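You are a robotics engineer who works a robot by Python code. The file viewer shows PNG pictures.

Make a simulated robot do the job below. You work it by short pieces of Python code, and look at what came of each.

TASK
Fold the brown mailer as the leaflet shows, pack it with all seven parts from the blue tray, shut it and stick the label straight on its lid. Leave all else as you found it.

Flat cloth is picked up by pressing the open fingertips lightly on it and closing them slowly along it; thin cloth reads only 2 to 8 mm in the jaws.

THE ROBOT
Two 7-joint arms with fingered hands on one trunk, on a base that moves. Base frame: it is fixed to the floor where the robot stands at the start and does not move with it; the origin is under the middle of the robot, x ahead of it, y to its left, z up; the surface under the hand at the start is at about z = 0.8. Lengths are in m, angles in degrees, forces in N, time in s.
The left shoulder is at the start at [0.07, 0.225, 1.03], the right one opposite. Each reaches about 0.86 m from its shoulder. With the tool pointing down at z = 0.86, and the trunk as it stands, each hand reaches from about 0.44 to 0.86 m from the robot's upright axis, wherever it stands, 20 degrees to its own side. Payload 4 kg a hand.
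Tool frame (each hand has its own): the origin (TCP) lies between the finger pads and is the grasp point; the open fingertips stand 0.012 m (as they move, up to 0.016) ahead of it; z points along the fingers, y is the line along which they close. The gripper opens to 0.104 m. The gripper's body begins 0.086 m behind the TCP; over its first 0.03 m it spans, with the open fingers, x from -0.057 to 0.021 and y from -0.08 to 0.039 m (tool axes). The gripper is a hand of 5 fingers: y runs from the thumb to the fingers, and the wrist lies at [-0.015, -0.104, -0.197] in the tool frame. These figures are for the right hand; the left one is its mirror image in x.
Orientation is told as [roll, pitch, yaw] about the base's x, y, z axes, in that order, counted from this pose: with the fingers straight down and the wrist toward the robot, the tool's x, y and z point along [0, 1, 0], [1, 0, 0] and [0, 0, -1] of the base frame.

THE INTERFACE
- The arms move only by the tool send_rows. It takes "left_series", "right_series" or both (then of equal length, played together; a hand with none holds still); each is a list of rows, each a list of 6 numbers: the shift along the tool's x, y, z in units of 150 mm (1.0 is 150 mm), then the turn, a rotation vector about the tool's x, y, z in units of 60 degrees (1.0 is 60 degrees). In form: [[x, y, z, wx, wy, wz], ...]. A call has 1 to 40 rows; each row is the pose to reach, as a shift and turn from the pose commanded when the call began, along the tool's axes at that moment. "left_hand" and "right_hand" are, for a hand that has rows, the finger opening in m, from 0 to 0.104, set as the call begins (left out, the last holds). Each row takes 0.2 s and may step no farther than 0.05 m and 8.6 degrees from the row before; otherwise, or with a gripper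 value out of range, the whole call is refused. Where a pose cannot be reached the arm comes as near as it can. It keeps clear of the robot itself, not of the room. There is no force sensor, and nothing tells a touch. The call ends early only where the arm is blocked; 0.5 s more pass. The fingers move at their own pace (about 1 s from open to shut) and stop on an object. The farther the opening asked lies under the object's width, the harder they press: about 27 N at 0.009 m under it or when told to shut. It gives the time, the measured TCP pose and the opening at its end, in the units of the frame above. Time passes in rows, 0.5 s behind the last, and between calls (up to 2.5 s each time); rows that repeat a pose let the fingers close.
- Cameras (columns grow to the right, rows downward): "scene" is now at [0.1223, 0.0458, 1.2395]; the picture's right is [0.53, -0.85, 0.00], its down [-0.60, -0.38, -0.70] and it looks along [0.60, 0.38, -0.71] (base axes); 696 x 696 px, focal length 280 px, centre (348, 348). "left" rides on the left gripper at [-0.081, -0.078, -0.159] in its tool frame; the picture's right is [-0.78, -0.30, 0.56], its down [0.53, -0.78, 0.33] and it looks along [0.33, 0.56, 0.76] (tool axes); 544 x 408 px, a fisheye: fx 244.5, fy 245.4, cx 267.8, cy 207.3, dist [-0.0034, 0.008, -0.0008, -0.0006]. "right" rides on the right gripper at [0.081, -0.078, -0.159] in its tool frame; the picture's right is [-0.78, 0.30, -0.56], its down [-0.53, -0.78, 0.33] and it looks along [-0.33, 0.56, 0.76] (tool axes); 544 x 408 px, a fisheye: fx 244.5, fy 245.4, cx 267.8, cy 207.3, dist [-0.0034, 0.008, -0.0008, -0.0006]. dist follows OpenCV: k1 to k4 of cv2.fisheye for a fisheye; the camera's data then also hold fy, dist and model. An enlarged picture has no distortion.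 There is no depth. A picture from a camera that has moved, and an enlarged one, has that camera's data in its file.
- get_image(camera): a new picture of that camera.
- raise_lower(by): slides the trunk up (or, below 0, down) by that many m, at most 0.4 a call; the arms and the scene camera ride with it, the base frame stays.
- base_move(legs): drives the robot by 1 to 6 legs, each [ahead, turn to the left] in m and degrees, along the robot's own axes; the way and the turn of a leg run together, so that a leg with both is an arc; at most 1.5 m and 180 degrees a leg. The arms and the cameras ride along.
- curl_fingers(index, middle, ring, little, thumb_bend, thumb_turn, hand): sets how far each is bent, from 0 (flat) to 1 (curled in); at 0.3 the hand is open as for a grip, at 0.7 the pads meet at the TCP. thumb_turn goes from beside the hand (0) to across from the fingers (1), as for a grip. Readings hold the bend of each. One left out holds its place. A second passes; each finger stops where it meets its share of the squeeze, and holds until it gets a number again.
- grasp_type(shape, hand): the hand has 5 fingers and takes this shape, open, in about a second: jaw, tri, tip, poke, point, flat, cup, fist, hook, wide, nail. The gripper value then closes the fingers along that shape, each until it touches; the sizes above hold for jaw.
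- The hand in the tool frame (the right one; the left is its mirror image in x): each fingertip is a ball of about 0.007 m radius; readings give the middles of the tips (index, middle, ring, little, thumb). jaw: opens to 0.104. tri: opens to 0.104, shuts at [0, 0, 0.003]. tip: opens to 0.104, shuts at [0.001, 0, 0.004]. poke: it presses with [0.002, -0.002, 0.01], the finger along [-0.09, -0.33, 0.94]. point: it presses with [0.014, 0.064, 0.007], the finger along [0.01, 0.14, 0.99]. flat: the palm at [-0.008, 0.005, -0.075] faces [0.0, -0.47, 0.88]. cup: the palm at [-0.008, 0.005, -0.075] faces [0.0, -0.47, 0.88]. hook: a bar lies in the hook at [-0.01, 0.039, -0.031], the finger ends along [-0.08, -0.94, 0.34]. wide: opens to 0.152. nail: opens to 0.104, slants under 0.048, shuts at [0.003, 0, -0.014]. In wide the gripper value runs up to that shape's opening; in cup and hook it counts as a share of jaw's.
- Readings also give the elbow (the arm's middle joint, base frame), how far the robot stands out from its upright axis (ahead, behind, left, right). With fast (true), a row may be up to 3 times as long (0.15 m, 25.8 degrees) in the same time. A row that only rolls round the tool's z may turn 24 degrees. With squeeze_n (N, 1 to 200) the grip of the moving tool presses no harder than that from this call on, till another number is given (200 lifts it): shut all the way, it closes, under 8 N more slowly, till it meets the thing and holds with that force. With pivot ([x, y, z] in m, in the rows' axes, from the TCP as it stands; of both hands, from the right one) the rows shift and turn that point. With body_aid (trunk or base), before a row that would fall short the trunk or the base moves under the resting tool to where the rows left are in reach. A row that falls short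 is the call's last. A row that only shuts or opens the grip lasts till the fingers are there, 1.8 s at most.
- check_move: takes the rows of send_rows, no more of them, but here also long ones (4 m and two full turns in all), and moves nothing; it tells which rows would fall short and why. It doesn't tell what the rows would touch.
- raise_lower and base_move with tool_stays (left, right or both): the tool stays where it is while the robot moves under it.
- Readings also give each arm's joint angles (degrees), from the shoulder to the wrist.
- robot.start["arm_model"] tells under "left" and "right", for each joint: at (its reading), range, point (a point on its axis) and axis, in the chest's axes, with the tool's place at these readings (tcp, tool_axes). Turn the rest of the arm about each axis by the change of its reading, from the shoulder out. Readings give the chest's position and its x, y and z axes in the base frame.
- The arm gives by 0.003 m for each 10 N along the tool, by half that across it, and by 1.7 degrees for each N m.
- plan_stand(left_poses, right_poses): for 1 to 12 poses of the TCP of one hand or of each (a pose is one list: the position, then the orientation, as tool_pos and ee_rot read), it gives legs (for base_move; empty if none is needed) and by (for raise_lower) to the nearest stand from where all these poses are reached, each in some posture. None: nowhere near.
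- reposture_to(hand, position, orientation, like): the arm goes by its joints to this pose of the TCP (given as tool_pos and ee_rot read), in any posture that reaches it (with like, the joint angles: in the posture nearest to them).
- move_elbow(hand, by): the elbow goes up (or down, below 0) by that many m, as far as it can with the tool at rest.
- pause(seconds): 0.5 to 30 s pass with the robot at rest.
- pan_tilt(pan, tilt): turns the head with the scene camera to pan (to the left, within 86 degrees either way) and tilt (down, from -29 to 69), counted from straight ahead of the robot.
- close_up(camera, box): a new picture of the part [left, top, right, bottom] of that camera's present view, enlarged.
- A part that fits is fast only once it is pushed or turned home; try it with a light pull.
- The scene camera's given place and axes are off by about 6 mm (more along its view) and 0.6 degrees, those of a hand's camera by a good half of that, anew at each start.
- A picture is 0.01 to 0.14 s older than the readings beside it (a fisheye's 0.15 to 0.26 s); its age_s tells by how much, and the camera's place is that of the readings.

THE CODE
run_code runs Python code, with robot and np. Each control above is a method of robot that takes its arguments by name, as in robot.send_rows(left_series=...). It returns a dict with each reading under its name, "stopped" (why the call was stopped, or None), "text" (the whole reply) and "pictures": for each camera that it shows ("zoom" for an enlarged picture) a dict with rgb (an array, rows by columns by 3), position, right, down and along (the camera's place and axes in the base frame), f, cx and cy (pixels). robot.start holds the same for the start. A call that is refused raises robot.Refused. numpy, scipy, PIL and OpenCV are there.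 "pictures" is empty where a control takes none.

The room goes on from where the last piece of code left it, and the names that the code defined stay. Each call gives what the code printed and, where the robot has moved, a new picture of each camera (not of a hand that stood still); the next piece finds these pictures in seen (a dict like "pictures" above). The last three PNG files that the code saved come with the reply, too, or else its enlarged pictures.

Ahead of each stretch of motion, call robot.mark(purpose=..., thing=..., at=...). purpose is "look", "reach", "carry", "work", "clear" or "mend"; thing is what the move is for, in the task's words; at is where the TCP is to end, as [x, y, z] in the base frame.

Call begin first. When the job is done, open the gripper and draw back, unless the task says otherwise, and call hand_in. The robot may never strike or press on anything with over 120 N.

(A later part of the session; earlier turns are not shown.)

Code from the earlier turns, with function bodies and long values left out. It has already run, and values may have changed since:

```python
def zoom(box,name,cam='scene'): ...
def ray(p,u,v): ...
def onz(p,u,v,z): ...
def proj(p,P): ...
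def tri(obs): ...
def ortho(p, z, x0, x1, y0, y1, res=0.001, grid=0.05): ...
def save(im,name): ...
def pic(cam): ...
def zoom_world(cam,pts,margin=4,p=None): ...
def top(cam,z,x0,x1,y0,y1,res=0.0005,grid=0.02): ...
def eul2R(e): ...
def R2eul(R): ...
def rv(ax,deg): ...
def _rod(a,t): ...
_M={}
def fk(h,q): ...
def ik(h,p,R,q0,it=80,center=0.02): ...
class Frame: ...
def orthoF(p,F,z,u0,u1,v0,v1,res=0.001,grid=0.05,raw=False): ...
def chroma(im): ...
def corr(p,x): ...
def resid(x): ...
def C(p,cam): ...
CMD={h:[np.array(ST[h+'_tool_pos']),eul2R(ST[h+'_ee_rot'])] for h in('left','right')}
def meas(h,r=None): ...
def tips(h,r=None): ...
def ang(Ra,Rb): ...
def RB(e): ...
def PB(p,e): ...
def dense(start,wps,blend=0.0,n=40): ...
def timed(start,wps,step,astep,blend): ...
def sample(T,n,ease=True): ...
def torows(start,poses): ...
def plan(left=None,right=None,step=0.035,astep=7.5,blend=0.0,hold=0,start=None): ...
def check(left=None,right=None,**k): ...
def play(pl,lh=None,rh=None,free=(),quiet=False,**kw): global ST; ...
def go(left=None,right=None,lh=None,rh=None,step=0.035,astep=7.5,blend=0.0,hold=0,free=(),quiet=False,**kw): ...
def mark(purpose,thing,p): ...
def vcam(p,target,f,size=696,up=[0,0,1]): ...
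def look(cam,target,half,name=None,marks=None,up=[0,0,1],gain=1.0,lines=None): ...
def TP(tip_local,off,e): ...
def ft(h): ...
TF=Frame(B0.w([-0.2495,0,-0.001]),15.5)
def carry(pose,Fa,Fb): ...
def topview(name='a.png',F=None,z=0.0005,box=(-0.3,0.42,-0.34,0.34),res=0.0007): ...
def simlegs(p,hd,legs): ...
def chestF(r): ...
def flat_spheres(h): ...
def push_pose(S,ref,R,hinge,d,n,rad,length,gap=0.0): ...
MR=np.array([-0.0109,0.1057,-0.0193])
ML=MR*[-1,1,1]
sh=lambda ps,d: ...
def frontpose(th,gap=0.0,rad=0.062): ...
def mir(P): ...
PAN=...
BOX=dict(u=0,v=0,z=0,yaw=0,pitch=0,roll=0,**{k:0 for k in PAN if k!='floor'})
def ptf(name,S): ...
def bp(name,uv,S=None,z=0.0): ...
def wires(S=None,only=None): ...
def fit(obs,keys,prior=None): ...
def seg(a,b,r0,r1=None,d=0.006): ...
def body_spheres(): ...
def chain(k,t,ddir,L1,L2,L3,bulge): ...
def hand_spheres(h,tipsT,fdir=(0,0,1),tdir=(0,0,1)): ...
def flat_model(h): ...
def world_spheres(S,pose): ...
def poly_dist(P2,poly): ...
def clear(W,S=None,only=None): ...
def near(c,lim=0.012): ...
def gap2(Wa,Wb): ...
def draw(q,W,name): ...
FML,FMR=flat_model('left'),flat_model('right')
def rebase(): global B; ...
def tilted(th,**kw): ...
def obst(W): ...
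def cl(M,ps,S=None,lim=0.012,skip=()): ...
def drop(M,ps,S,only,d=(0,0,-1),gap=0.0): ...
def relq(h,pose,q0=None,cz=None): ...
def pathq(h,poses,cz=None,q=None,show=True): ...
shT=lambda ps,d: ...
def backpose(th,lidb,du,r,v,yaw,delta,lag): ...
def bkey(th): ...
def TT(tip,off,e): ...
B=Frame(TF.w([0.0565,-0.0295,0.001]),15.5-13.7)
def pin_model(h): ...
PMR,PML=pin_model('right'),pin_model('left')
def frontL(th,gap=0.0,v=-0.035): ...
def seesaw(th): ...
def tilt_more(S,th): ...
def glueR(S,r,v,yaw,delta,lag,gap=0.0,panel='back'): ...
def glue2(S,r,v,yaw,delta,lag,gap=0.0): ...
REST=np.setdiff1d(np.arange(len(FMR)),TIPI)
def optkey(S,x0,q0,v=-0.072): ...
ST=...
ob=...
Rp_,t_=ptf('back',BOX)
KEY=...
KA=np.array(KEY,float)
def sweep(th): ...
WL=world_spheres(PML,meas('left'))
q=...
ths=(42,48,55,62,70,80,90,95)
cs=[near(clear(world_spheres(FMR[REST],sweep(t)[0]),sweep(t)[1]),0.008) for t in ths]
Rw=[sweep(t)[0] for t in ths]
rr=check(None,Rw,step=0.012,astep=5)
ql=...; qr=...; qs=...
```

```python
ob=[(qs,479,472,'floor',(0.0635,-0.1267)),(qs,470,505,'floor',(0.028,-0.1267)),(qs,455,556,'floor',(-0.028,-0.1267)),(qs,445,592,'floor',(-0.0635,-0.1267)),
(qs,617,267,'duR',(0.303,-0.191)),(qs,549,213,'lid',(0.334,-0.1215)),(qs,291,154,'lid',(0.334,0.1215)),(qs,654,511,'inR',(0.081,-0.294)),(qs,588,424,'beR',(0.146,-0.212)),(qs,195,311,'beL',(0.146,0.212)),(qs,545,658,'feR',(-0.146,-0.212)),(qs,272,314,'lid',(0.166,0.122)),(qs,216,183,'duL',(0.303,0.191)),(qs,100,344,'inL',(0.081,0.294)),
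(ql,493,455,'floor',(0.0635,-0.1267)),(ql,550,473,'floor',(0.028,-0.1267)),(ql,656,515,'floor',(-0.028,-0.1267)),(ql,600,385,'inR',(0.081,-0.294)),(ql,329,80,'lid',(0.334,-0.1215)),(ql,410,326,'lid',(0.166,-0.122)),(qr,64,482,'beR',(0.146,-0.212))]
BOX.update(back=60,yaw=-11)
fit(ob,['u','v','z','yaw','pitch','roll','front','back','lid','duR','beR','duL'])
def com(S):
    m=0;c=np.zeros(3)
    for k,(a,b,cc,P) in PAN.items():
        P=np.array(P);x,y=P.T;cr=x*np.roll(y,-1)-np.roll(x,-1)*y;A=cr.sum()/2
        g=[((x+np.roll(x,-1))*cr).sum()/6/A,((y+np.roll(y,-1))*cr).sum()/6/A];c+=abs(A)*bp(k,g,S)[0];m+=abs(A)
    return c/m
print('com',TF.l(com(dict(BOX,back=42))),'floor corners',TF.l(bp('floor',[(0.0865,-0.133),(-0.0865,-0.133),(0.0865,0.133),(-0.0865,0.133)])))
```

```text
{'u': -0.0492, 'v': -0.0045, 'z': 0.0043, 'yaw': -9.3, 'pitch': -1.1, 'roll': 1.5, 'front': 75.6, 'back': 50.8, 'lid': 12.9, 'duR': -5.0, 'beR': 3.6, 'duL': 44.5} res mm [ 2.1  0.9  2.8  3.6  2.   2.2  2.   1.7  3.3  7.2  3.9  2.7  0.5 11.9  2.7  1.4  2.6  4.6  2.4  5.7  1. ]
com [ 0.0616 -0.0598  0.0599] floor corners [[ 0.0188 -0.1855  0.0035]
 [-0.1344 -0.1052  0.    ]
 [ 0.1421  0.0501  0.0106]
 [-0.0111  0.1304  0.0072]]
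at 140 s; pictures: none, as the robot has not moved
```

```python
BOX.update(z=0,pitch=0,roll=0,beR=0,duR=0,duL=38,front=73);rebase()
Rp_,t_=ptf('back',BOX);print((B.l(tips('right'))-t_)@Rp_)
def sw(th,r_,yaw,dl_,lag,lid=0,v=-0.06,gap=0.0):
    S=dict(BOX,back=th,lid=lid);return glue2(S,r_,v,yaw,dl_,lag,gap),S
path=[sw(52,0.165,110,-16,-14),sw(44,0.175,104,-12,-4),sw(35,0.192,98,-6,0)]
for ps,S in path: print(B.l(ps[0]+ps[1]@MR),near(clear(world_spheres(FMR[REST],ps),S),0.008))
Rw=[p for p,S in path];pl=plan(None,Rw,step=0.015,astep=7);print([round(clear(world_spheres(FMR,p))['table']*1e3) for p in pl['right']])
rr=check(None,Rw,step=0.015)
```

```text
[[ 0.1673 -0.0604 -0.0161]
 [ 0.1798 -0.0393 -0.0064]
 [ 0.2015 -0.0353 -0.0013]
 [ 0.2323 -0.0441  0.01  ]
 [ 0.1762 -0.1093 -0.0361]]
[ 0.1454 -0.06    0.0528] {'back': 6, 'lid': 1, 'duR': 3}
[ 0.1569 -0.06    0.0537] {'back': 5, 'lid': 1, 'duR': 3, 'table': 4}
[ 0.1778 -0.06    0.0527] {'back': 3, 'lid': 0, 'beR': 1, 'duR': -9}
[33, 27, 22, 17, 9, 5, 3, 4, 13, 16, 17]
11 rows; every row is in reach
right fingertips at the last pose, as now bent (base frame): [[0.422, 0.121, 0.842], [0.443, 0.13, 0.854], [0.462, 0.12, 0.861], [0.48, 0.093, 0.874], [0.398, 0.076, 0.824]]
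at 140 s; pictures: scene
```

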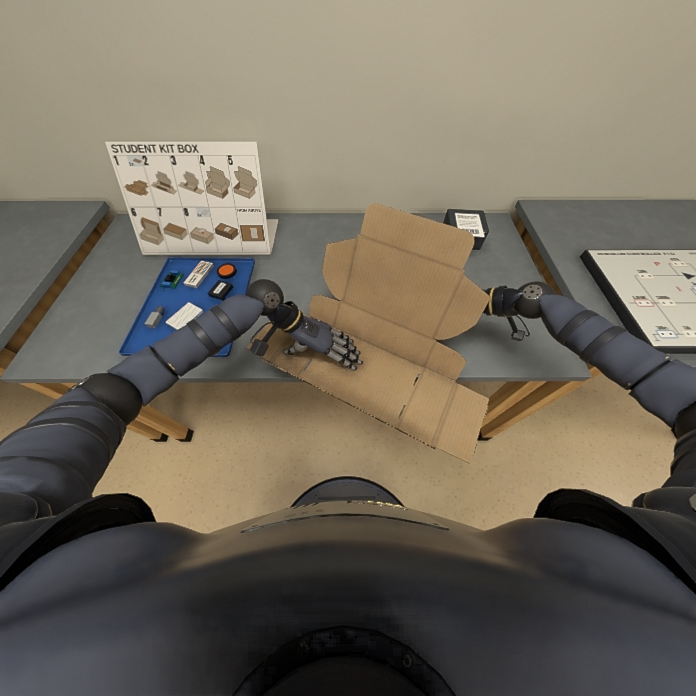

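```python
mark('mend','brown mailer: back wall',Rw[-1][0])
r=play(pl)
BOX.update(back=36,lid=3)
Lc=TP([0.07,-0.03,0.008],ML,[0,2,-22])
Lw=[sh(CMD['left'],[0,0,0.1]),sh(Lc,[-0.015,0.0,0.15])]
pl=plan(Lw,None,blend=0.02);cs=[cl(PML,p,lim=0.01,skip=('floor','table','outL','spL')) for p in pl['left']];print(cs)
rr=check(Lw+[Lc],None,blend=0.02)
if all(min(list(c.values())+[9])>4 for c in cs) and 'every row is in reach' in rr['text']:
    mark('mend','brown mailer: floor',Lc[0])
    r=play(pl,free=('left',))
    ST=robot.grasp_type(shape='flat',hand='left');print(ST['left_fingertips'])
    qs=look('scene',B.w([0.05,0,0.05]),0.36,'a.png',gain=1.2,lines=wires())
    ql=look('left',B.w([0.07,-0.1,0.02]),0.22,'b.png',gain=1.2,lines=wires())
    qr=look('right',B.w([0.05,-0.1,0.03]),0.17,'c.png',gain=1.4,lines=wires())
```

```text
right at [ 0.2211 -0.1372 -0.0079] err mm [0.3 0.4 1. ] deg 0.2 gap 0.0 q [  22   51  -42   76  139  -41 -136] chest 1.219
[{}, {}, {}, {}, {}, {}, {}, {}, {}, {}, {}, {}]
16 rows; every row is in reach
left fingertips at the last pose, as now bent (base frame): [[0.324, 0.168, 0.813], [0.344, 0.179, 0.81], [0.349, 0.205, 0.812], [0.344, 0.235, 0.825], [0.183, 0.278, 0.804]]
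left at [-0.0483 -0.0005  0.1417] err mm [-0.6 -0.3 -0.7] deg 0.5 gap 0.1607 q [ 43  24 -60 129  38 -89  30] chest 1.220
[[-0.0118, 0.0974, -0.0241], [0.0099, 0.1059, -0.0201], [0.0328, 0.0976, -0.0239], [0.0554, 0.0756, -0.036], [-0.0439, 0.0554, -0.0473]]
at 147 s; pictures: scene, right, left, a.png, b.png, c.png
```

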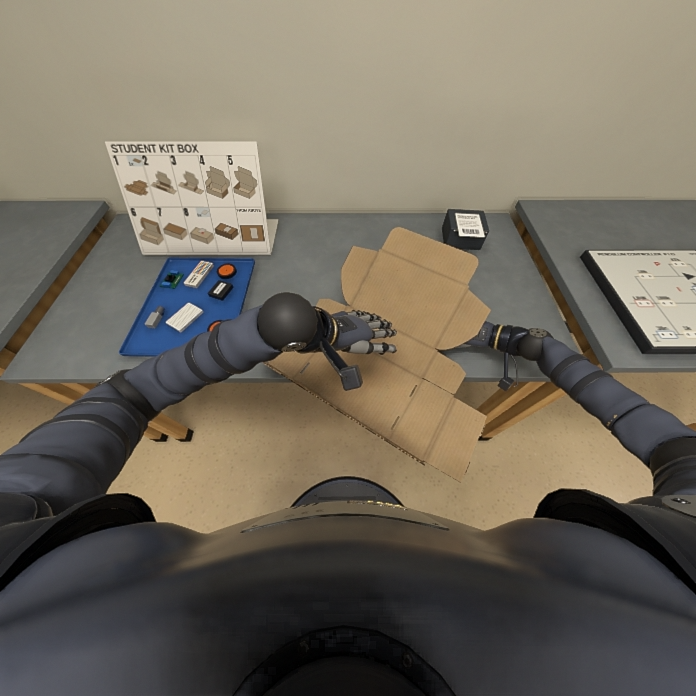

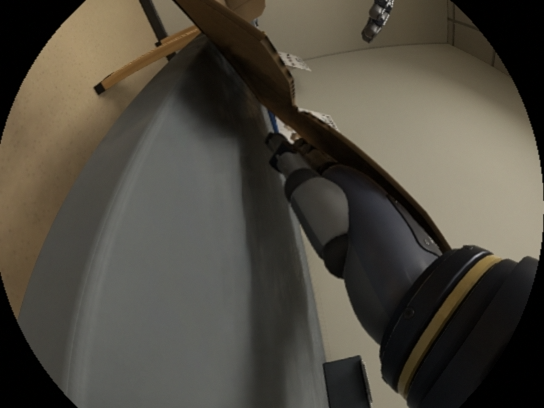

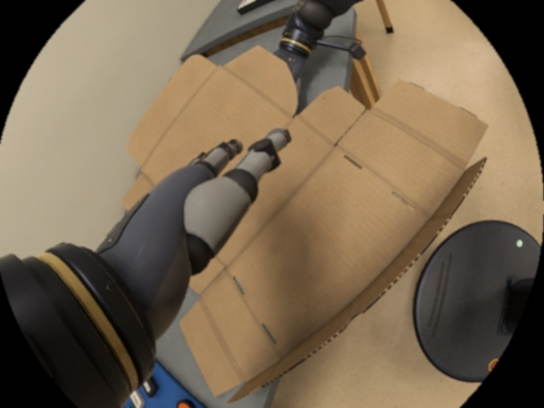

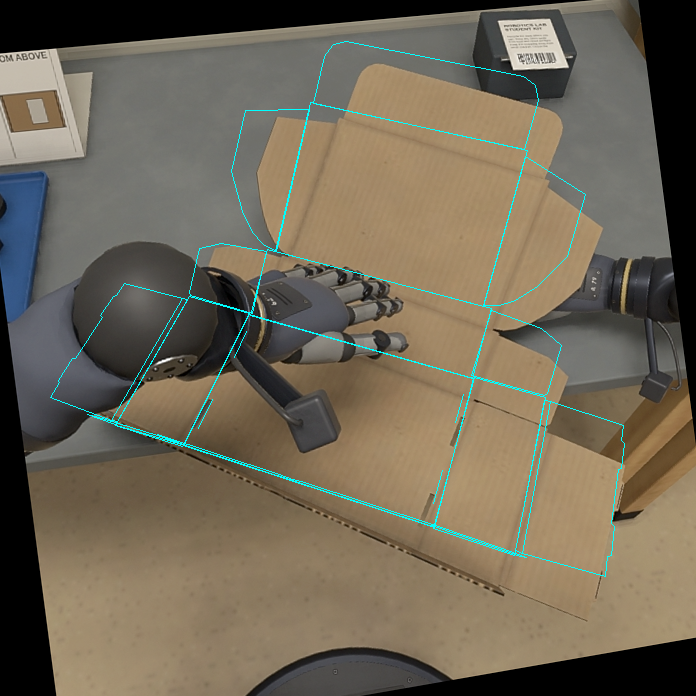

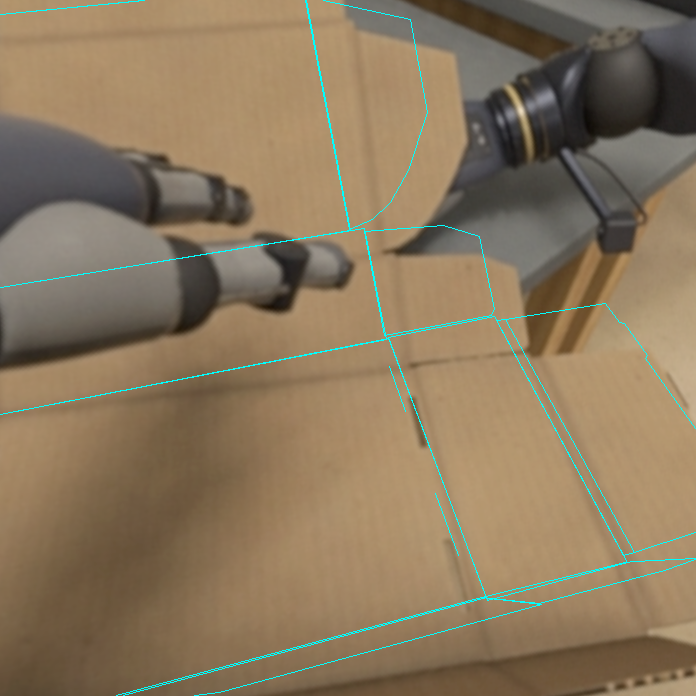

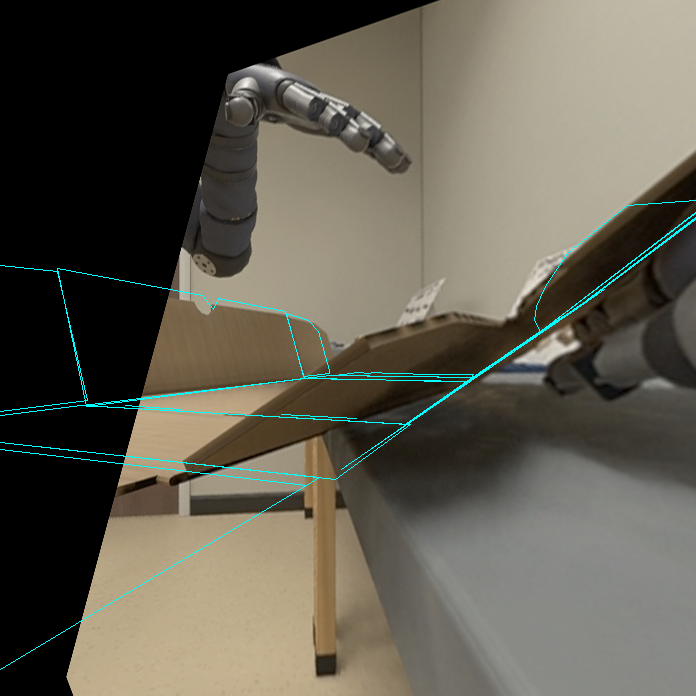

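```python
ob=[(qs,461,417,'floor',(0.0635,-0.1267)),(qs,452,446,'floor',(0.028,-0.1267)),(qs,433,493,'floor',(-0.028,-0.1267)),(qs,211,397,'floor',(-0.028,0.1267)),(qs,196,422,'floor',(-0.0635,0.1267)),
(qs,602,228,'duR',(0.303,-0.191)),(qs,549,180,'lid',(0.334,-0.1215)),(qs,339,117,'lid',(0.334,0.1215)),(qs,622,464,'inR',(0.081,-0.294)),(qs,587,620,'inR',(-0.081,-0.294)),(qs,567,376,'beR',(0.146,-0.212)),(qs,504,595,'feR',(-0.146,-0.212)),(qs,494,330,'lid',(0.166,-0.122)),(qs,276,117,'duL',(0.303,0.191)),
(ql,412,398,'floor',(0.0635,-0.1267)),(ql,425,446,'floor',(0.028,-0.1267)),(ql,447,541,'floor',(-0.028,-0.1267)),(ql,646,349,'inR',(0.081,-0.294)),(ql,456,53,'duR',(0.303,-0.191)),(ql,383,253,'lid',(0.166,-0.122)),(ql,517,266,'beR',(0.146,-0.212)),(qr,356,337,'beR',(0.146,-0.212)),(qr,505,322,'lid',(0.166,-0.122))]
fit(ob,['u','v','z','yaw','pitch','roll','front','back','lid','duR','beR','duL'])
print('com',TF.l(com(BOX)),'floor corners',TF.l(bp('floor',[(0.0865,-0.133),(-0.0865,-0.133),(0.0865,0.133),(-0.0865,0.133)])),B.deg+BOX['yaw']-15.5)
print(cl(FMR,meas('right'),lim=0.02))
```

```text
{'u': -0.012, 'v': 0.0002, 'z': -0.0004, 'yaw': -6.2, 'pitch': 2.4, 'roll': -0.3, 'front': 67.8, 'back': 36.7, 'lid': -0.2, 'duR': -0.3, 'beR': 1.4, 'duL': 41.1} res mm [2.1 0.8 0.9 0.8 3.3 2.1 0.5 0.6 3.1 1.9 2.2 0.8 2.  0.5 1.6 2.  1.8 0.8 0.4 1.5 3.  2.  4.4]
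com [ 0.0582 -0.0653  0.0408] floor corners [[-0.0089 -0.1804 -0.0023]
 [-0.1525 -0.0842  0.0049]
 [ 0.1391  0.0406 -0.0038]
 [-0.0045  0.1368  0.0034]] -33.814866708665555
{'back': 16, 'lid': 6, 'duR': 3, 'table': 17}
at 147 s; pictures: none, as the robot has not moved
```

```python
BOX.update(z=0,pitch=0,roll=0,beR=0,duR=0,back=38);rebase()
Lc=TP([0.071,-0.025,-0.003],ML,[0,2,-12]);WL=world_spheres(FML,sh(Lc,[0,0,0.011]))
print('pin',near(clear(WL),0.02),relq('left',Lc)[:3],TF.l(Lc[0]+Lc[1]@ML))
KEY=[(42,4,0.182,102,-9,0),(55,3,0.166,108,-13,3),(70,0,0.158,114,-16,6),(90,0,0.153,118,-17,10),(110,0,0.150,120,-17,15),(134,-10,0.148,122,-17,22)]
KA=np.array(KEY,float)
def sweep(th):
    k=[np.interp(th,KA[:,0],KA[:,j]) for j in range(6)];S=dict(BOX,back=th,lid=k[1]);return glue2(S,k[2],-0.05,*k[3:]),S
q=np.array(ST['right_joint angles']);THB=np.arange(77,96)
for th in(42,48,55,62,70,80,90,100,110,120,134):
    ps,S=sweep(th);o=pathq('right',[ps,ps],q=q,show=False);q=o[-1][0]
    c=clear(world_spheres(FMR[REST],ps),S);tb=clear(world_spheres(FMR[THB],ps),S,['back','beR'])
    print(th,B.l(ps[0]+ps[1]@MR),q.round().astype(int),near(c,0.008),'thumb',near(tb,0.03),'L:',near({kk:x for kk,x in clear(WL,S).items() if kk in('back','lid','duL','tuck')},0.02))
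rr=check(None,[sweep(t)[0] for t in(42,48,55,62,70,80,90,100,110,120,134)],step=0.015,astep=5)
```

```text
pin {'floor': -1, 'back': 6, 'table': 0} (array([ 28.2525,  25.7387, -69.7845, 113.8107,  18.823 , -67.2407,  29.9141]), np.float64(4.492022961510408e-16), np.float64(30.189281505627946)) [ 0.0384 -0.0821 -0.002 ]
42 [ 0.1625 -0.05    0.0575] [   4   46  -21   88  119  -40 -129] {'back': 1, 'lid': 1, 'beR': 5, 'duR': 1} thumb {'back': 6, 'beR': 5, 'table': 18} L: {'back': 6}
48 [ 0.1516 -0.05    0.0591] [   2   41  -12   89  109  -48 -128] {'back': 2, 'lid': 2, 'duR': 5} thumb {'back': 7, 'beR': 8, 'table': 19} L: {'back': 6}
55 [ 0.1395 -0.05    0.0592] [   2   37   -8   91  102  -53 -130] {'back': 3, 'lid': 2} thumb {'back': 9, 'beR': 12, 'table': 19} L: {'back': 6}
62 [ 0.1301 -0.05    0.0618] [   1   36   -6   94   97  -55 -131] {'back': 3, 'lid': 3} thumb {'back': 10, 'beR': 13, 'table': 23} L: {'back': 6}
70 [ 0.1197 -0.05    0.0632] [   1   37   -6   98   92  -56 -131] {'back': 3, 'lid': 4} thumb {'back': 11, 'beR': 14, 'table': 26} L: {'back': 6}
80 [ 0.1077 -0.05    0.0655] [  -1   39   -6  104   87  -52 -131] {'back': 4, 'lid': 5} thumb {'back': 11, 'beR': 14} L: {'back': 5}
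90 [ 0.096  -0.05    0.0657] [  -3   42   -9  111   81  -47 -130] {'back': 4, 'lid': 6} thumb {'back': 11, 'beR': 14} L: {'back': 4}
100 [ 0.0853 -0.05    0.065 ] [  -6   47  -12  116   74  -39 -126] {'back': 5, 'lid': 7} thumb {'back': 11, 'beR': 14} L: {'back': 3}
110 [ 0.075  -0.05    0.0626] [  -7   52  -17  122   61  -32 -119] {'back': 5} thumb {'back': 11, 'beR': 14} L: {'back': 1}
120 [ 0.0652 -0.05    0.0593] [  -9   53  -20  126   45  -29 -110] {'back': 5} thumb {'back': 11, 'beR': 13} L: {'back': -2}
134 [ 0.0529 -0.05    0.0522] [ -14   50  -21  131   24  -29 -105] {'back': 6} thumb {'back': 11, 'beR': 13} L: {'back': -6, 'lid': 7, 'tuck': 4}
19 rows; every row is in reach
right fingertips at the last pose, as now bent (base frame): [[0.302, 0.143, 0.839], [0.303, 0.166, 0.851], [0.303, 0.169, 0.875], [0.295, 0.162, 0.907], [0.3, 0.09, 0.844]]
at 147 s; pictures: scene
```

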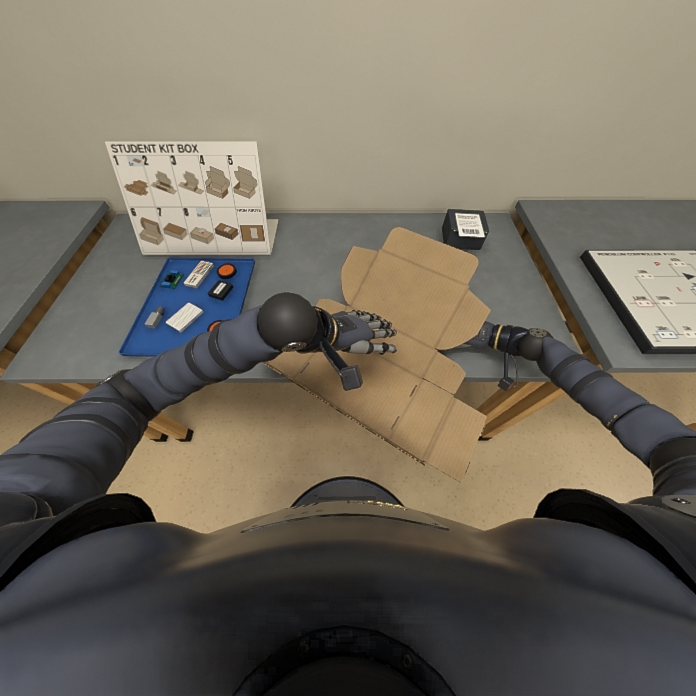

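```python
q=look('scene',B.w([0.05,0,0.02]),0.42,'a.png',lines=wires())
p=pic('scene');save(p['rgb'],'b.png')
print(PAN)
print(B.l(Lc[0]),R2eul(B.R.T@Lc[1]))
```

```text
{'floor': (None, None, None, [(-0.0865, -0.133), (-0.0865, 0.133), (0.0865, 0.133), (0.0865, -0.133)]), 'front': ('floor', (-0.0865, 0), (0, 1, 0), [(-0.0865, 0.131), (-0.1645, 0.131), (-0.1645, 0.0105), (-0.154, 0), (-0.1645, -0.0105), (-0.1645, -0.131), (-0.0865, -0.131)]), 'back': ('floor', (0.0865, 0), (0, -1, 0), [(0.0865, 0.131), (0.165, 0.131), (0.165, -0.131), (0.0865, -0.131)]), 'lid': ('back', (0.165, 0), (0, -1, 0), [(0.165, 0.1215), (0.334, 0.1215), (0.334, -0.1215), (0.165, -0.1215)]), 'tuck': ('lid', (0.334, 0), (0, -1, 0), [(0.334, 0.1175), (0.385, 0.1175), (0.399, 0.111), (0.405, 0.097), (0.405, -0.097), (0.399, -0.111), (0.385, -0.1175), (0.334, -0.1175)]), 'feL': ('front', (0, 0.13), (1, 0, 0), [(-0.0895, 0.13), (-0.0895, 0.209), (-0.093, 0.212), (-0.146, 0.212), (-0.158, 0.187), (-0.1625, 0.131)]), 'beL': ('back', (0, 0.13), (1, 0, 0), [(0.0895, 0.13), (0.0895, 0.209), (0.093, 0.212), (0.146, 0.212), (0.158, 0.187), (0.1625, 0.131)]), 'duL': ('lid', (0, 0.12), (1, 0, 0), [(0.166, 0.121), (0.17, 0.138), (0.18, 0.153), (0.2, 0.17), (0.238, 0.191), (0.303, 0.191), (0.327, 0.121)]), 'outL': ('floor', (0, 0.133), (1, 0, 0), [(-0.088, 0.133), (-0.088, 0.211), (0.088, 0.211), (0.088, 0.133)]), 'spL': ('outL', (0, 0.211), (1, 0, 0), [(-0.084, 0.211), (-0.084, 0.2175), (0.084, 0.2175), (0.084, 0.211)]), 'inL': ('spL', (0, 0.2175), (1, 0, 0), [(-0.084, 0.2175), (-0.081, 0.294), (-0.062, 0.294), (-0.06, 0.297), (-0.031, 0.297), (-0.029, 0.294), (0.029, 0.294), (0.031, 0.297), (0.06, 0.297), (0.062, 0.294), (0.081, 0.294), (0.084, 0.2175)]), 'feR': ('front', (0, -0.13), (-1, 0, 0), [(-0.0895, -0.13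), (-0.0895, -0.209), (-0.093, -0.212), (-0.146, -0.212), (-0.158, -0.187), (-0.1625, -0.131)]), 'beR': ('back', (0, -0.13), (-1, 0, 0), [(0.0895, -0.13), (0.0895, -0.209), (0.093, -0.212), (0.146, -0.212), (0.158, -0.187), (0.1625, -0.131)]), 'duR': ('lid', (0, -0.12), (-1, 0, 0), [(0.166, -0.121), (0.17, -0.138), (0.18, -0.153), (0.2, -0.17), (0.238, -0.191), (0.303, -0.191), (0.327, -0.121)]), 'outR': ('floor', (0, -0.133), (-1, 0, 0), [(-0.088, -0.133), (-0.088, -0.211), (0.088, -0.211), (0.088, -0.133)]), 'spR': ('outR', (0, -0.211), (-1, 0, 0), [(-0.084, -0.211), (-0.084, -0.2175), (0.084, -0.2175), (0.084, -0.211)]), 'inR': ('spR', (0, -0.2175), (-1, 0, 0), [(-0.084, -0.2175), (-0.081, -0.294), (-0.062, -0.294), (-0.06, -0.297), (-0.031, -0.297), (-0.029, -0.294), (0.029, -0.294), (0.031, -0.297), (0.06, -0.297), (0.062, -0.294), (0.081, -0.294), (0.084, -0.2175)])}
[-0.0353 -0.0136 -0.0186] [  0.   2. -12.]
at 147 s; pictures: a.png, b.png
```

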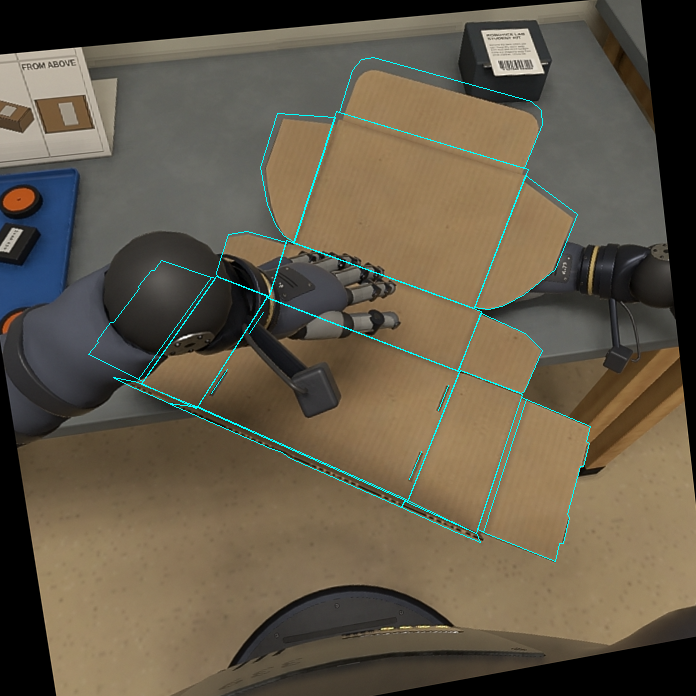

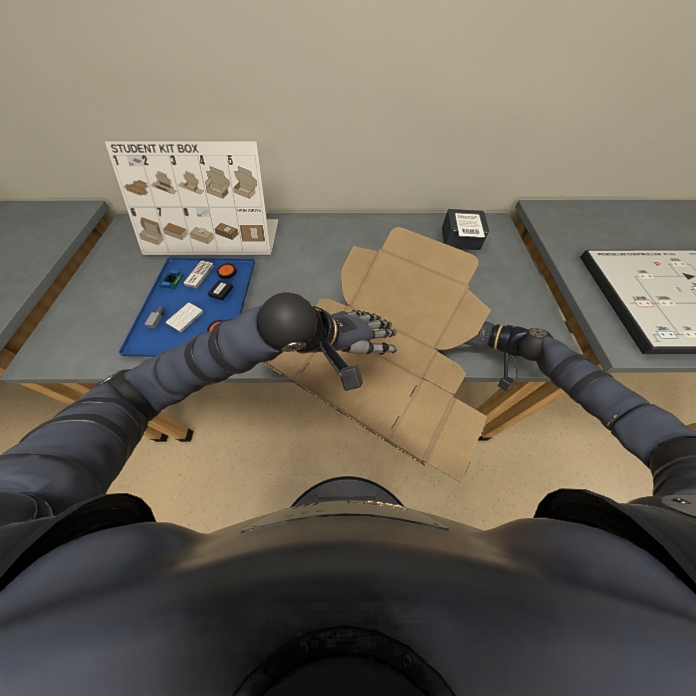

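```python
print(cl(FML,Lc),[cl(FMR,sweep(t)[0],sweep(t)[1]) for t in (42,62,95)])
mark('reach','mailer floor (hold it down)',Lc[0])
go(left=[sh(Lc,[-0.012,0,0.04]),sh(Lc,[-0.002,0,0.012]),Lc],step=0.025,blend=0.01)
W=[sweep(t)[0] for t in (42,48,55,62,70,80,90,97)]
mark('work','mailer back wall (fold up)',W[-1][0])
go(right=W,step=0.012,astep=5)
q=look('scene',B.w([0.05,0,0.05]),0.42,'a.png',lines=wires(dict(BOX,back=97)))
```

```text
{'floor': -8, 'back': 5, 'table': -7} [{'back': 0, 'lid': 0, 'beR': 5, 'duR': 1}, {'back': 0, 'lid': 1}, {'back': 0, 'lid': 6}]
left at [-0.0355 -0.0134 -0.0156] err mm [-0.3  0.2  3. ] deg 1.5 gap 0.0001 q [ 28  26 -70 115  18 -66  30] chest 1.219
right at [ 0.1813 -0.1086  0.0799] err mm [3.1 0.2 2.1] deg 0.5 gap 0.0 q [  21   68  -53  114   83  -13 -117] chest 1.220
at 153 s; pictures: scene, right, left, a.png
```

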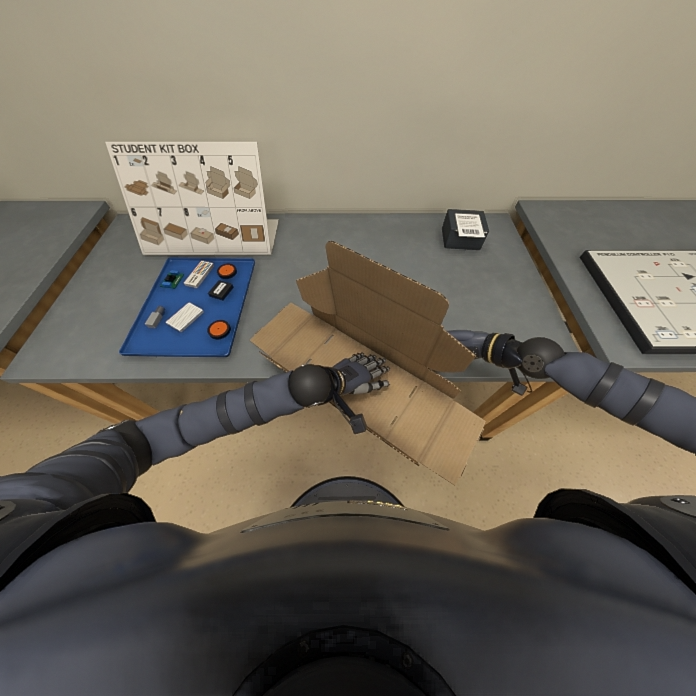

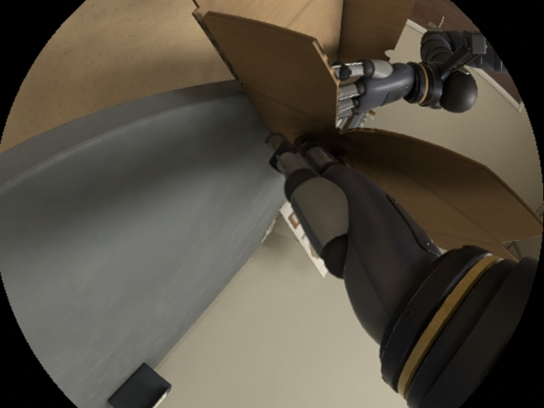

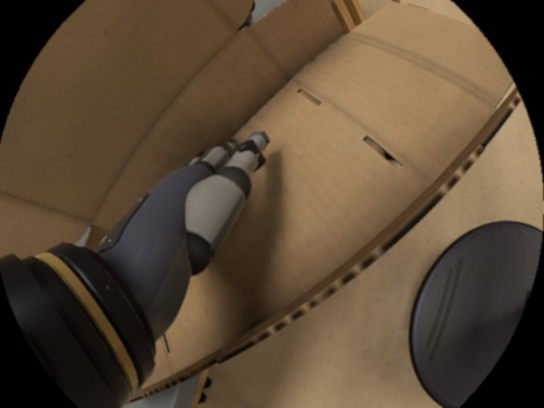

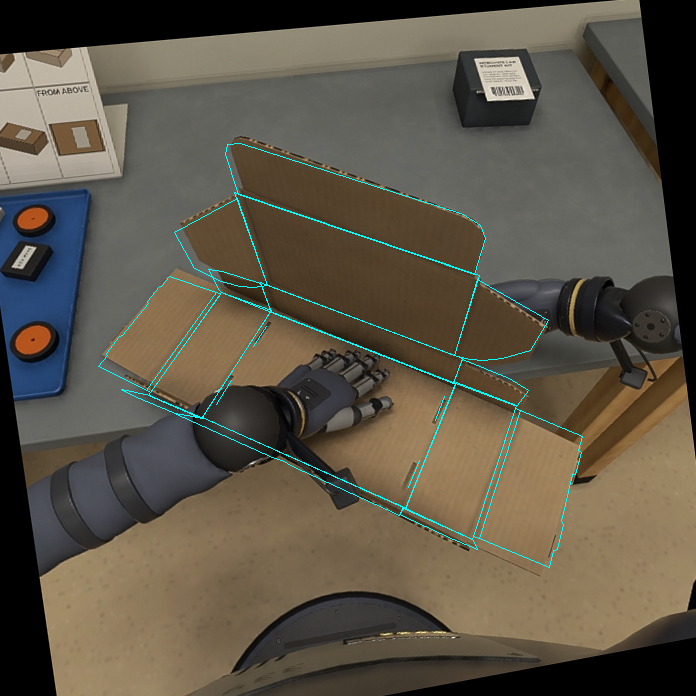

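```python
S=dict(BOX,back=97)
q1=look('scene',bp('beR',(0.12,-0.2),S)[0],0.13,'a.png',lines=wires(S),gain=1.3)
q2=look('scene',bp('beL',(0.12,0.2),S)[0],0.14,'b.png',lines=wires(S),gain=1.3)
print(KA)
for t in (97,110,120,128,134):
    ps,S2=sweep(t);print(t,cl(FMR,ps,S2),'left',cl(FML,Lc,S2,0.03),gap2(world_spheres(FMR,ps),world_spheres(FML,Lc)))
```

```text
[[ 42.      4.      0.182 102.     -9.      0.   ]
 [ 55.      3.      0.166 108.    -13.      3.   ]
 [ 70.      0.      0.158 114.    -16.      6.   ]
 [ 90.      0.      0.153 118.    -17.     10.   ]
 [110.      0.      0.15  120.    -17.     15.   ]
 [134.    -10.      0.148 122.    -17.     22.   ]]
97 {'back': 0, 'lid': 7} left {'floor': -8, 'front': 16, 'back': 5, 'table': -7} 0.0443324646467019
110 {'back': 0, 'lid': 9} left {'floor': -8, 'front': 16, 'back': 5, 'table': -7} 0.03812776214240338
120 {'back': 0, 'lid': 10} left {'floor': -8, 'front': 16, 'back': 4, 'table': -7} 0.032360413617495656
128 {'back': 0, 'lid': 11} left {'floor': -8, 'front': 16, 'back': 2, 'lid': 24, 'table': -7} 0.02752085086817379
134 {'back': 0} left {'floor': -8, 'front': 16, 'back': 1, 'lid': 15, 'tuck': 10, 'table': -7} 0.022267596837623346
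at 153 s; pictures: a.png, b.png
```

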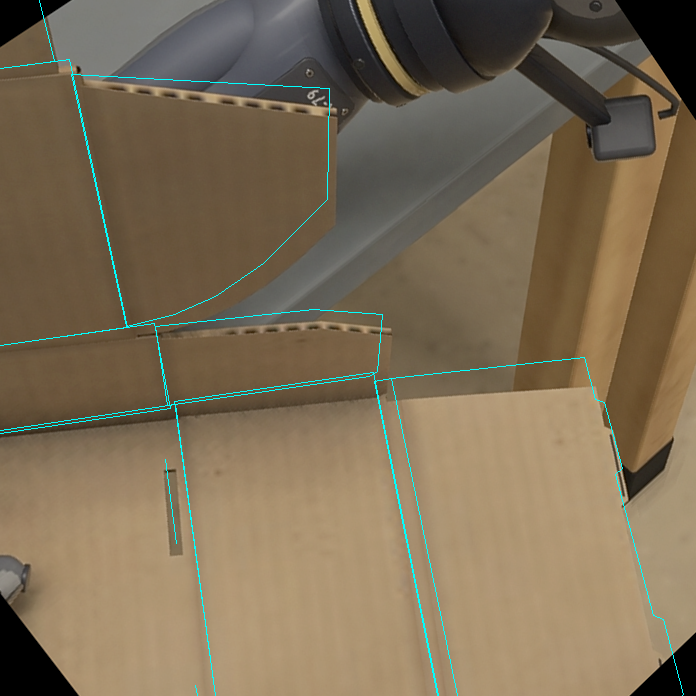

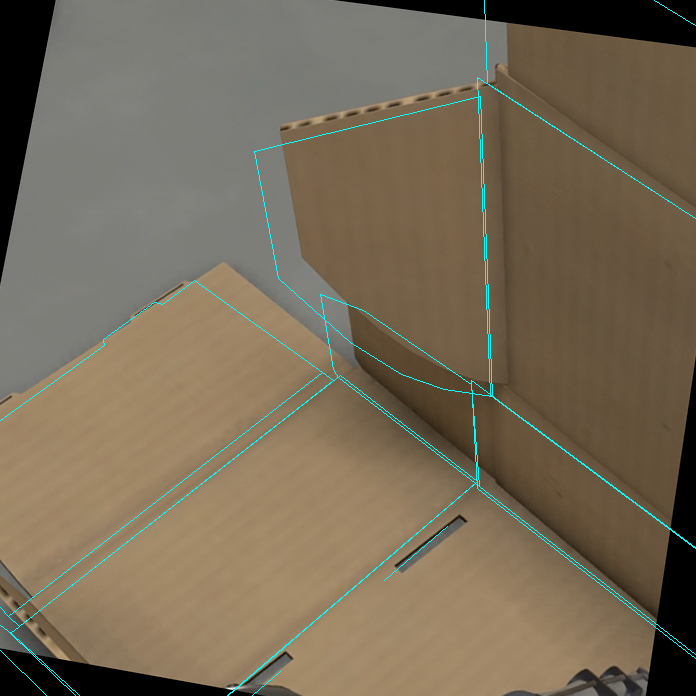

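```python
BOX['back']=97
fit([(q1,391,330,'beR',(0.146,-0.212)),(q1,592,387,'inR',(0.081,-0.294)),(q1,170,470,'floor',(0.0635,-0.1267)),(q1,78,68,'lid',(0.334,-0.1215)),(q2,224,262,'inL',(0.081,0.294)),(q2,463,518,'floor',(0.0635,0.1267)),(q2,499,66,'lid',(0.334,0.1215))],['u','v','yaw','back','lid','roll','pitch'])
print(B.l(tips('left')).round(3),B.l(tips('right')).round(3))
```

```text
{'u': 0.0017, 'v': 0.0021, 'yaw': -2.7, 'back': 95.7, 'lid': 1.7, 'roll': 0.3, 'pitch': 0.0} res mm [0.3 0.9 0.3 0.6 0.5 0.6 0.6]
[[ 0.057 -0.048  0.008]
 [ 0.072 -0.029  0.006]
 [ 0.067 -0.004  0.008]
 [ 0.05   0.022  0.02 ]
 [ 0.011 -0.068  0.032]] [[ 0.088 -0.07   0.052]
 [ 0.089 -0.051  0.068]
 [ 0.1   -0.047  0.09 ]
 [ 0.108 -0.058  0.119]
 [ 0.106 -0.121  0.047]]
at 153 s; pictures: none, as the robot has not moved
```

```python
BOX.update(roll=0,pitch=0)
W=[sweep(t)[0] for t in (104,112,120,127,133)]
print([round(gap2(world_spheres(FMR,w),world_spheres(FML,Lc)),3) for w in W])
r=check(right=W,step=0.012,astep=5)
if 'every row is in reach' in r['text']:
    go(right=W,step=0.012,astep=5)
    S=dict(BOX,back=130)
    q=look('scene',B.w([0.03,0,0.08]),0.36,'a.png',lines=wires(S),gain=1.2)
print(com(dict(BOX,back=85)))
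```

```text
[np.float64(0.041), np.float64(0.037), np.float64(0.032), np.float64(0.028), np.float64(0.023)]
8 rows; every row is in reach
right fingertips at the last pose, as now bent (base frame): [[0.299, 0.143, 0.838], [0.301, 0.164, 0.851], [0.304, 0.169, 0.876], [0.295, 0.163, 0.907], [0.296, 0.09, 0.844]]
right at [ 0.1275 -0.1115  0.1101] err mm [ 3.2 -0.1  3.7] deg 0.9 gap 0.0 q [-10  55 -27 132   9 -28 -85] chest 1.220
[0.2989 0.2201 0.868 ]
at 155 s; pictures: scene, right, left, a.png
```

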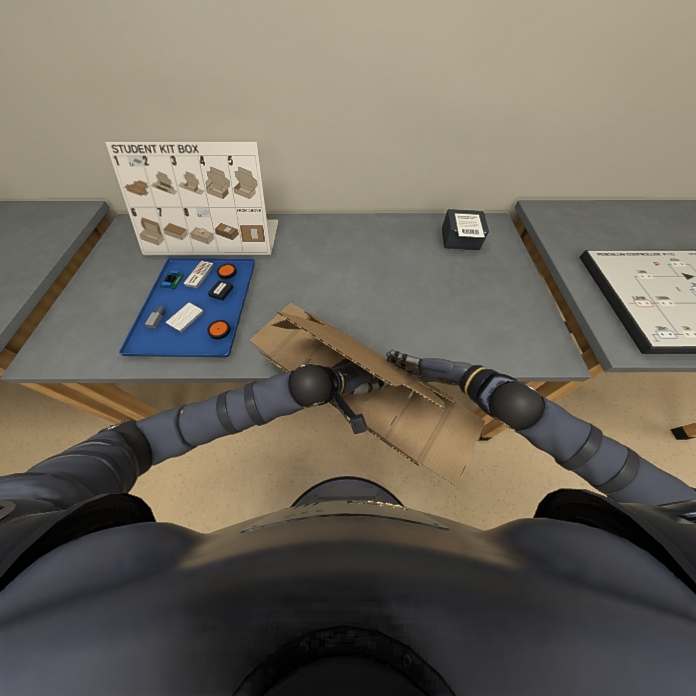

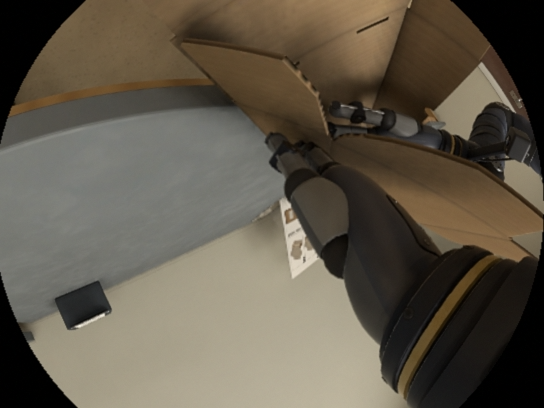

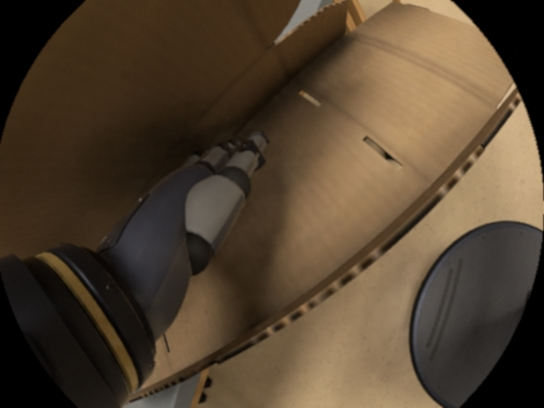

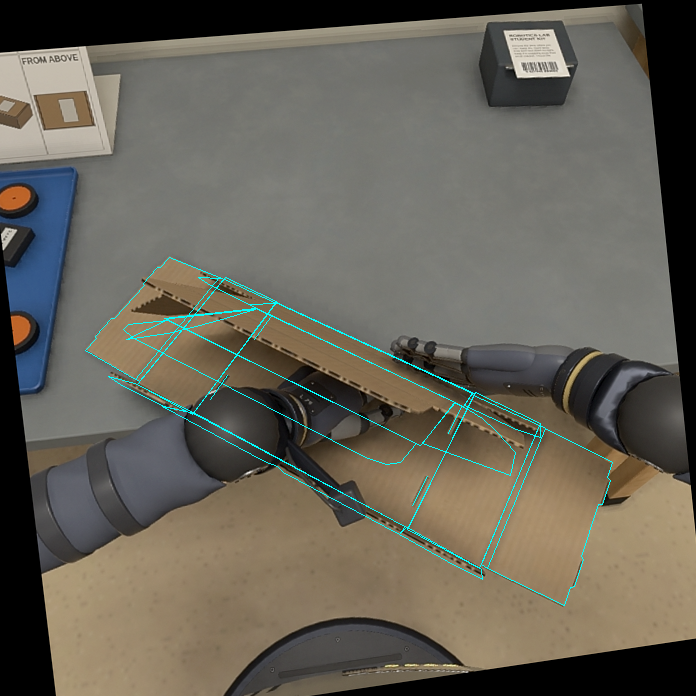

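```python
S=dict(BOX,back=125)
q1=look('scene',bp('beR',(0.14,-0.19),S)[0],0.10,'a.png',lines=wires(S,['beR','back','outR']),gain=1.3)
q2=look('right',bp('beR',(0.13,-0.17),S)[0],0.09,'b.png',lines=wires(S,['beR','back','outR']),gain=1.6)
print(TF.l(com(dict(BOX,back=85))),TF.l(com(dict(BOX,back=82))))
```

```text
[ 0.0189 -0.0384  0.0695] [ 0.0216 -0.0404  0.0693]
at 155 s; pictures: a.png, b.png
```

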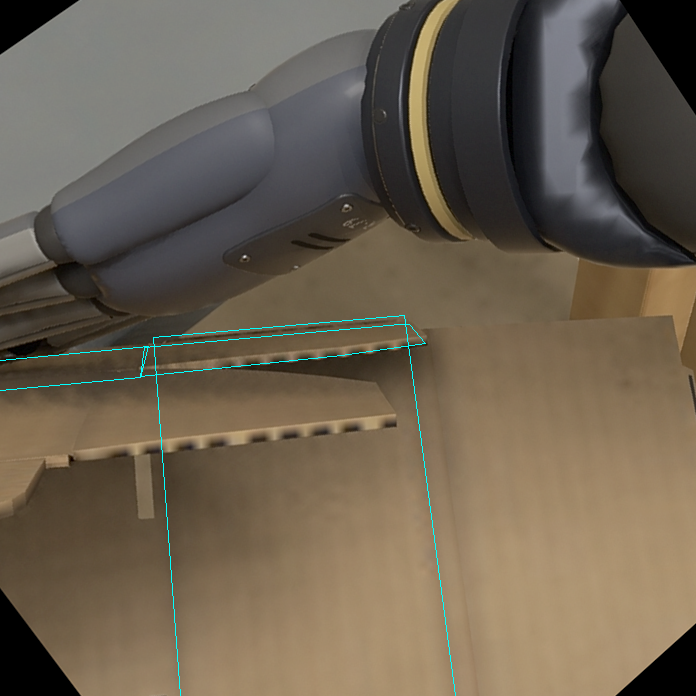

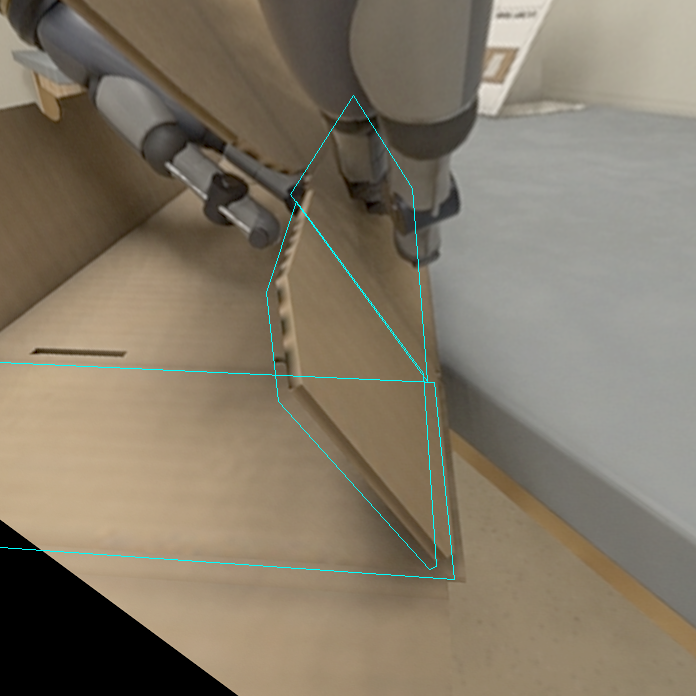

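```python
W=[sweep(139)[0]]
Wb=[sweep(t)[0] for t in (125,110,95,80)]
last=Wb[-1]
Wb.append(sh(last,[0.04,-0.03,0.01]))
print(TF.l(Wb[-1][0]),R2eul(TF.R.T@Wb[-1][1]))
r=check(right=W+Wb,step=0.02,astep=7)
if 'every row is in reach' in r['text']:
    go(right=W,step=0.012,astep=5)
    qm=look('right',bp('beR',(0.13,-0.17),S)[0],0.09,'b.png',lines=wires(dict(BOX,back=130),['beR','back','outR']),gain=1.6)
    mark('clear','mailer back wall',Wb[-1][0])
    go(right=Wb,step=0.025,astep=7.5)
    q=look('scene',B.w([0.03,0,0.08]),0.38,'a.png',lines=wires(dict(BOX,back=85,lid=0)),gain=1.2)
```

```text
[ 0.1049 -0.2739  0.0658] [-59.0488   4.633  103.4766]
12 rows; every row is in reach
right fingertips at the last pose, as now bent (base frame): [[0.377, 0.086, 0.859], [0.385, 0.104, 0.875], [0.397, 0.1, 0.895], [0.404, 0.085, 0.924], [0.364, 0.035, 0.85]]
right at [ 0.1184 -0.1097  0.1142] err mm [5.2 1.1 4.4] deg 0.8 gap 0.0961 q [-14  51 -26 133   1 -29 -87] chest 1.220
right at [ 0.2328 -0.1465  0.0651] err mm [-0.2  0.8  0.3] deg 0.3 gap 0.0961 q [  19   69  -46  101  132  -25 -152] chest 1.219
at 159 s; pictures: scene, right, b.png, a.png
```

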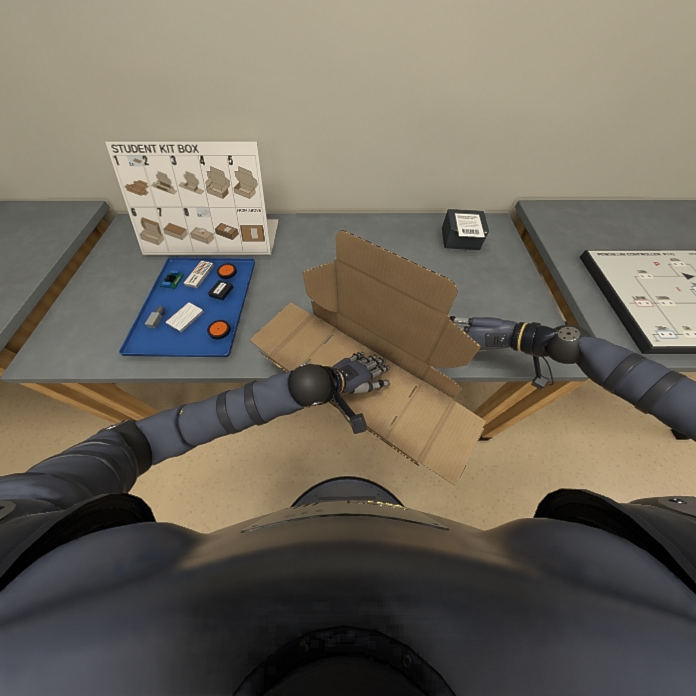

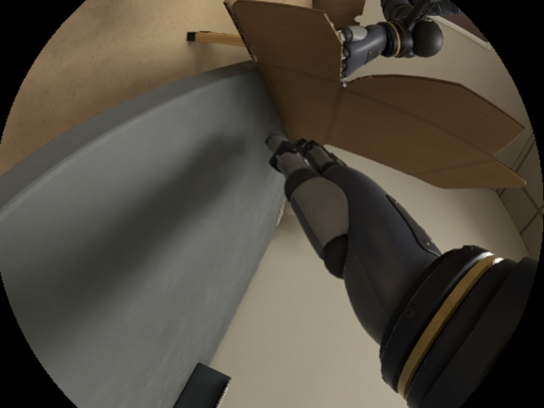

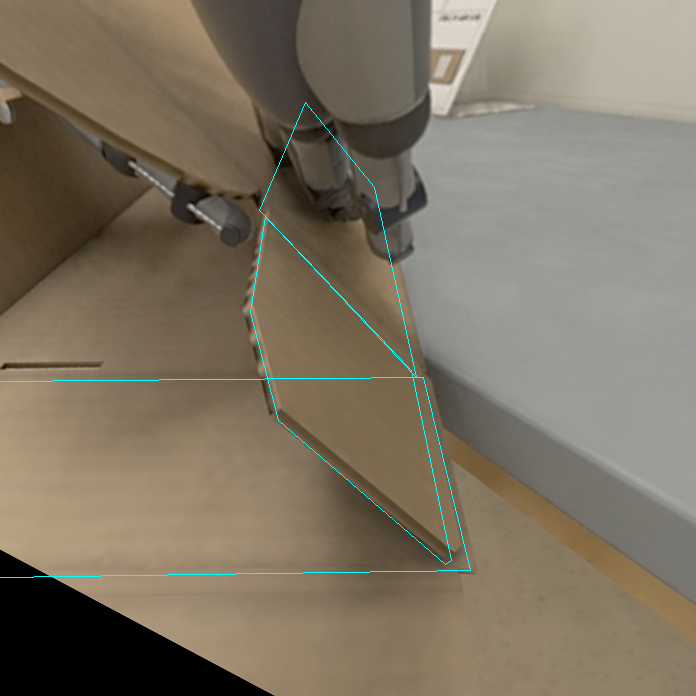

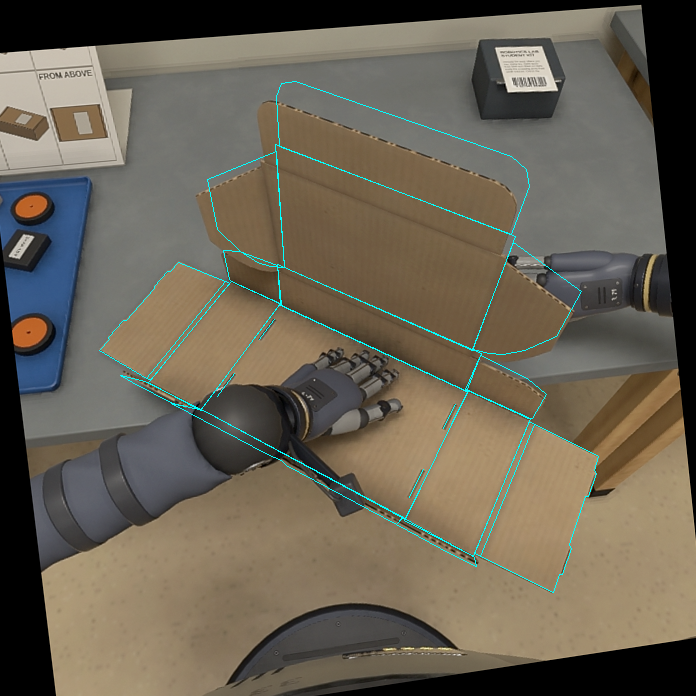

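```python
S=dict(BOX,back=86,lid=4)
q1=look('scene',bp('duR',(0.25,-0.15),S)[0],0.17,'a.png',lines=wires(S),gain=1.3)
q2=look('scene',bp('duL',(0.25,0.15),S)[0],0.19,'b.png',lines=wires(S),gain=1.3)
q3=look('right',bp('duR',(0.2,-0.15),S)[0],0.2,'c.png',lines=wires(S),gain=1.5)
print(_M['left'][5],_M['right'][5])
print(ST['right_fingertips'],ST['left_fingertips'])
```

```text
[[ -66.  170.]
 [ -23.  147.]
 [-147.  147.]
 [   2.  144.]
 [-164.  164.]
 [-115.  115.]
 [-172.  172.]] [[ -66.  170.]
 [ -23.  147.]
 [-147.  147.]
 [   2.  144.]
 [-164.  164.]
 [-115.  115.]
 [-172.  172.]]
[[0.0122, 0.0962, -0.0251], [-0.0096, 0.1058, -0.0203], [-0.0316, 0.0954, -0.0204], [-0.055, 0.0745, -0.0362], [0.0405, 0.0566, -0.0461]] [[-0.0114, 0.0963, -0.0248], [0.0113, 0.1065, -0.02], [0.033, 0.0968, -0.0236], [0.0554, 0.0756, -0.036], [-0.0412, 0.056, -0.0473]]
at 159 s; pictures: a.png, b.png, c.png
```

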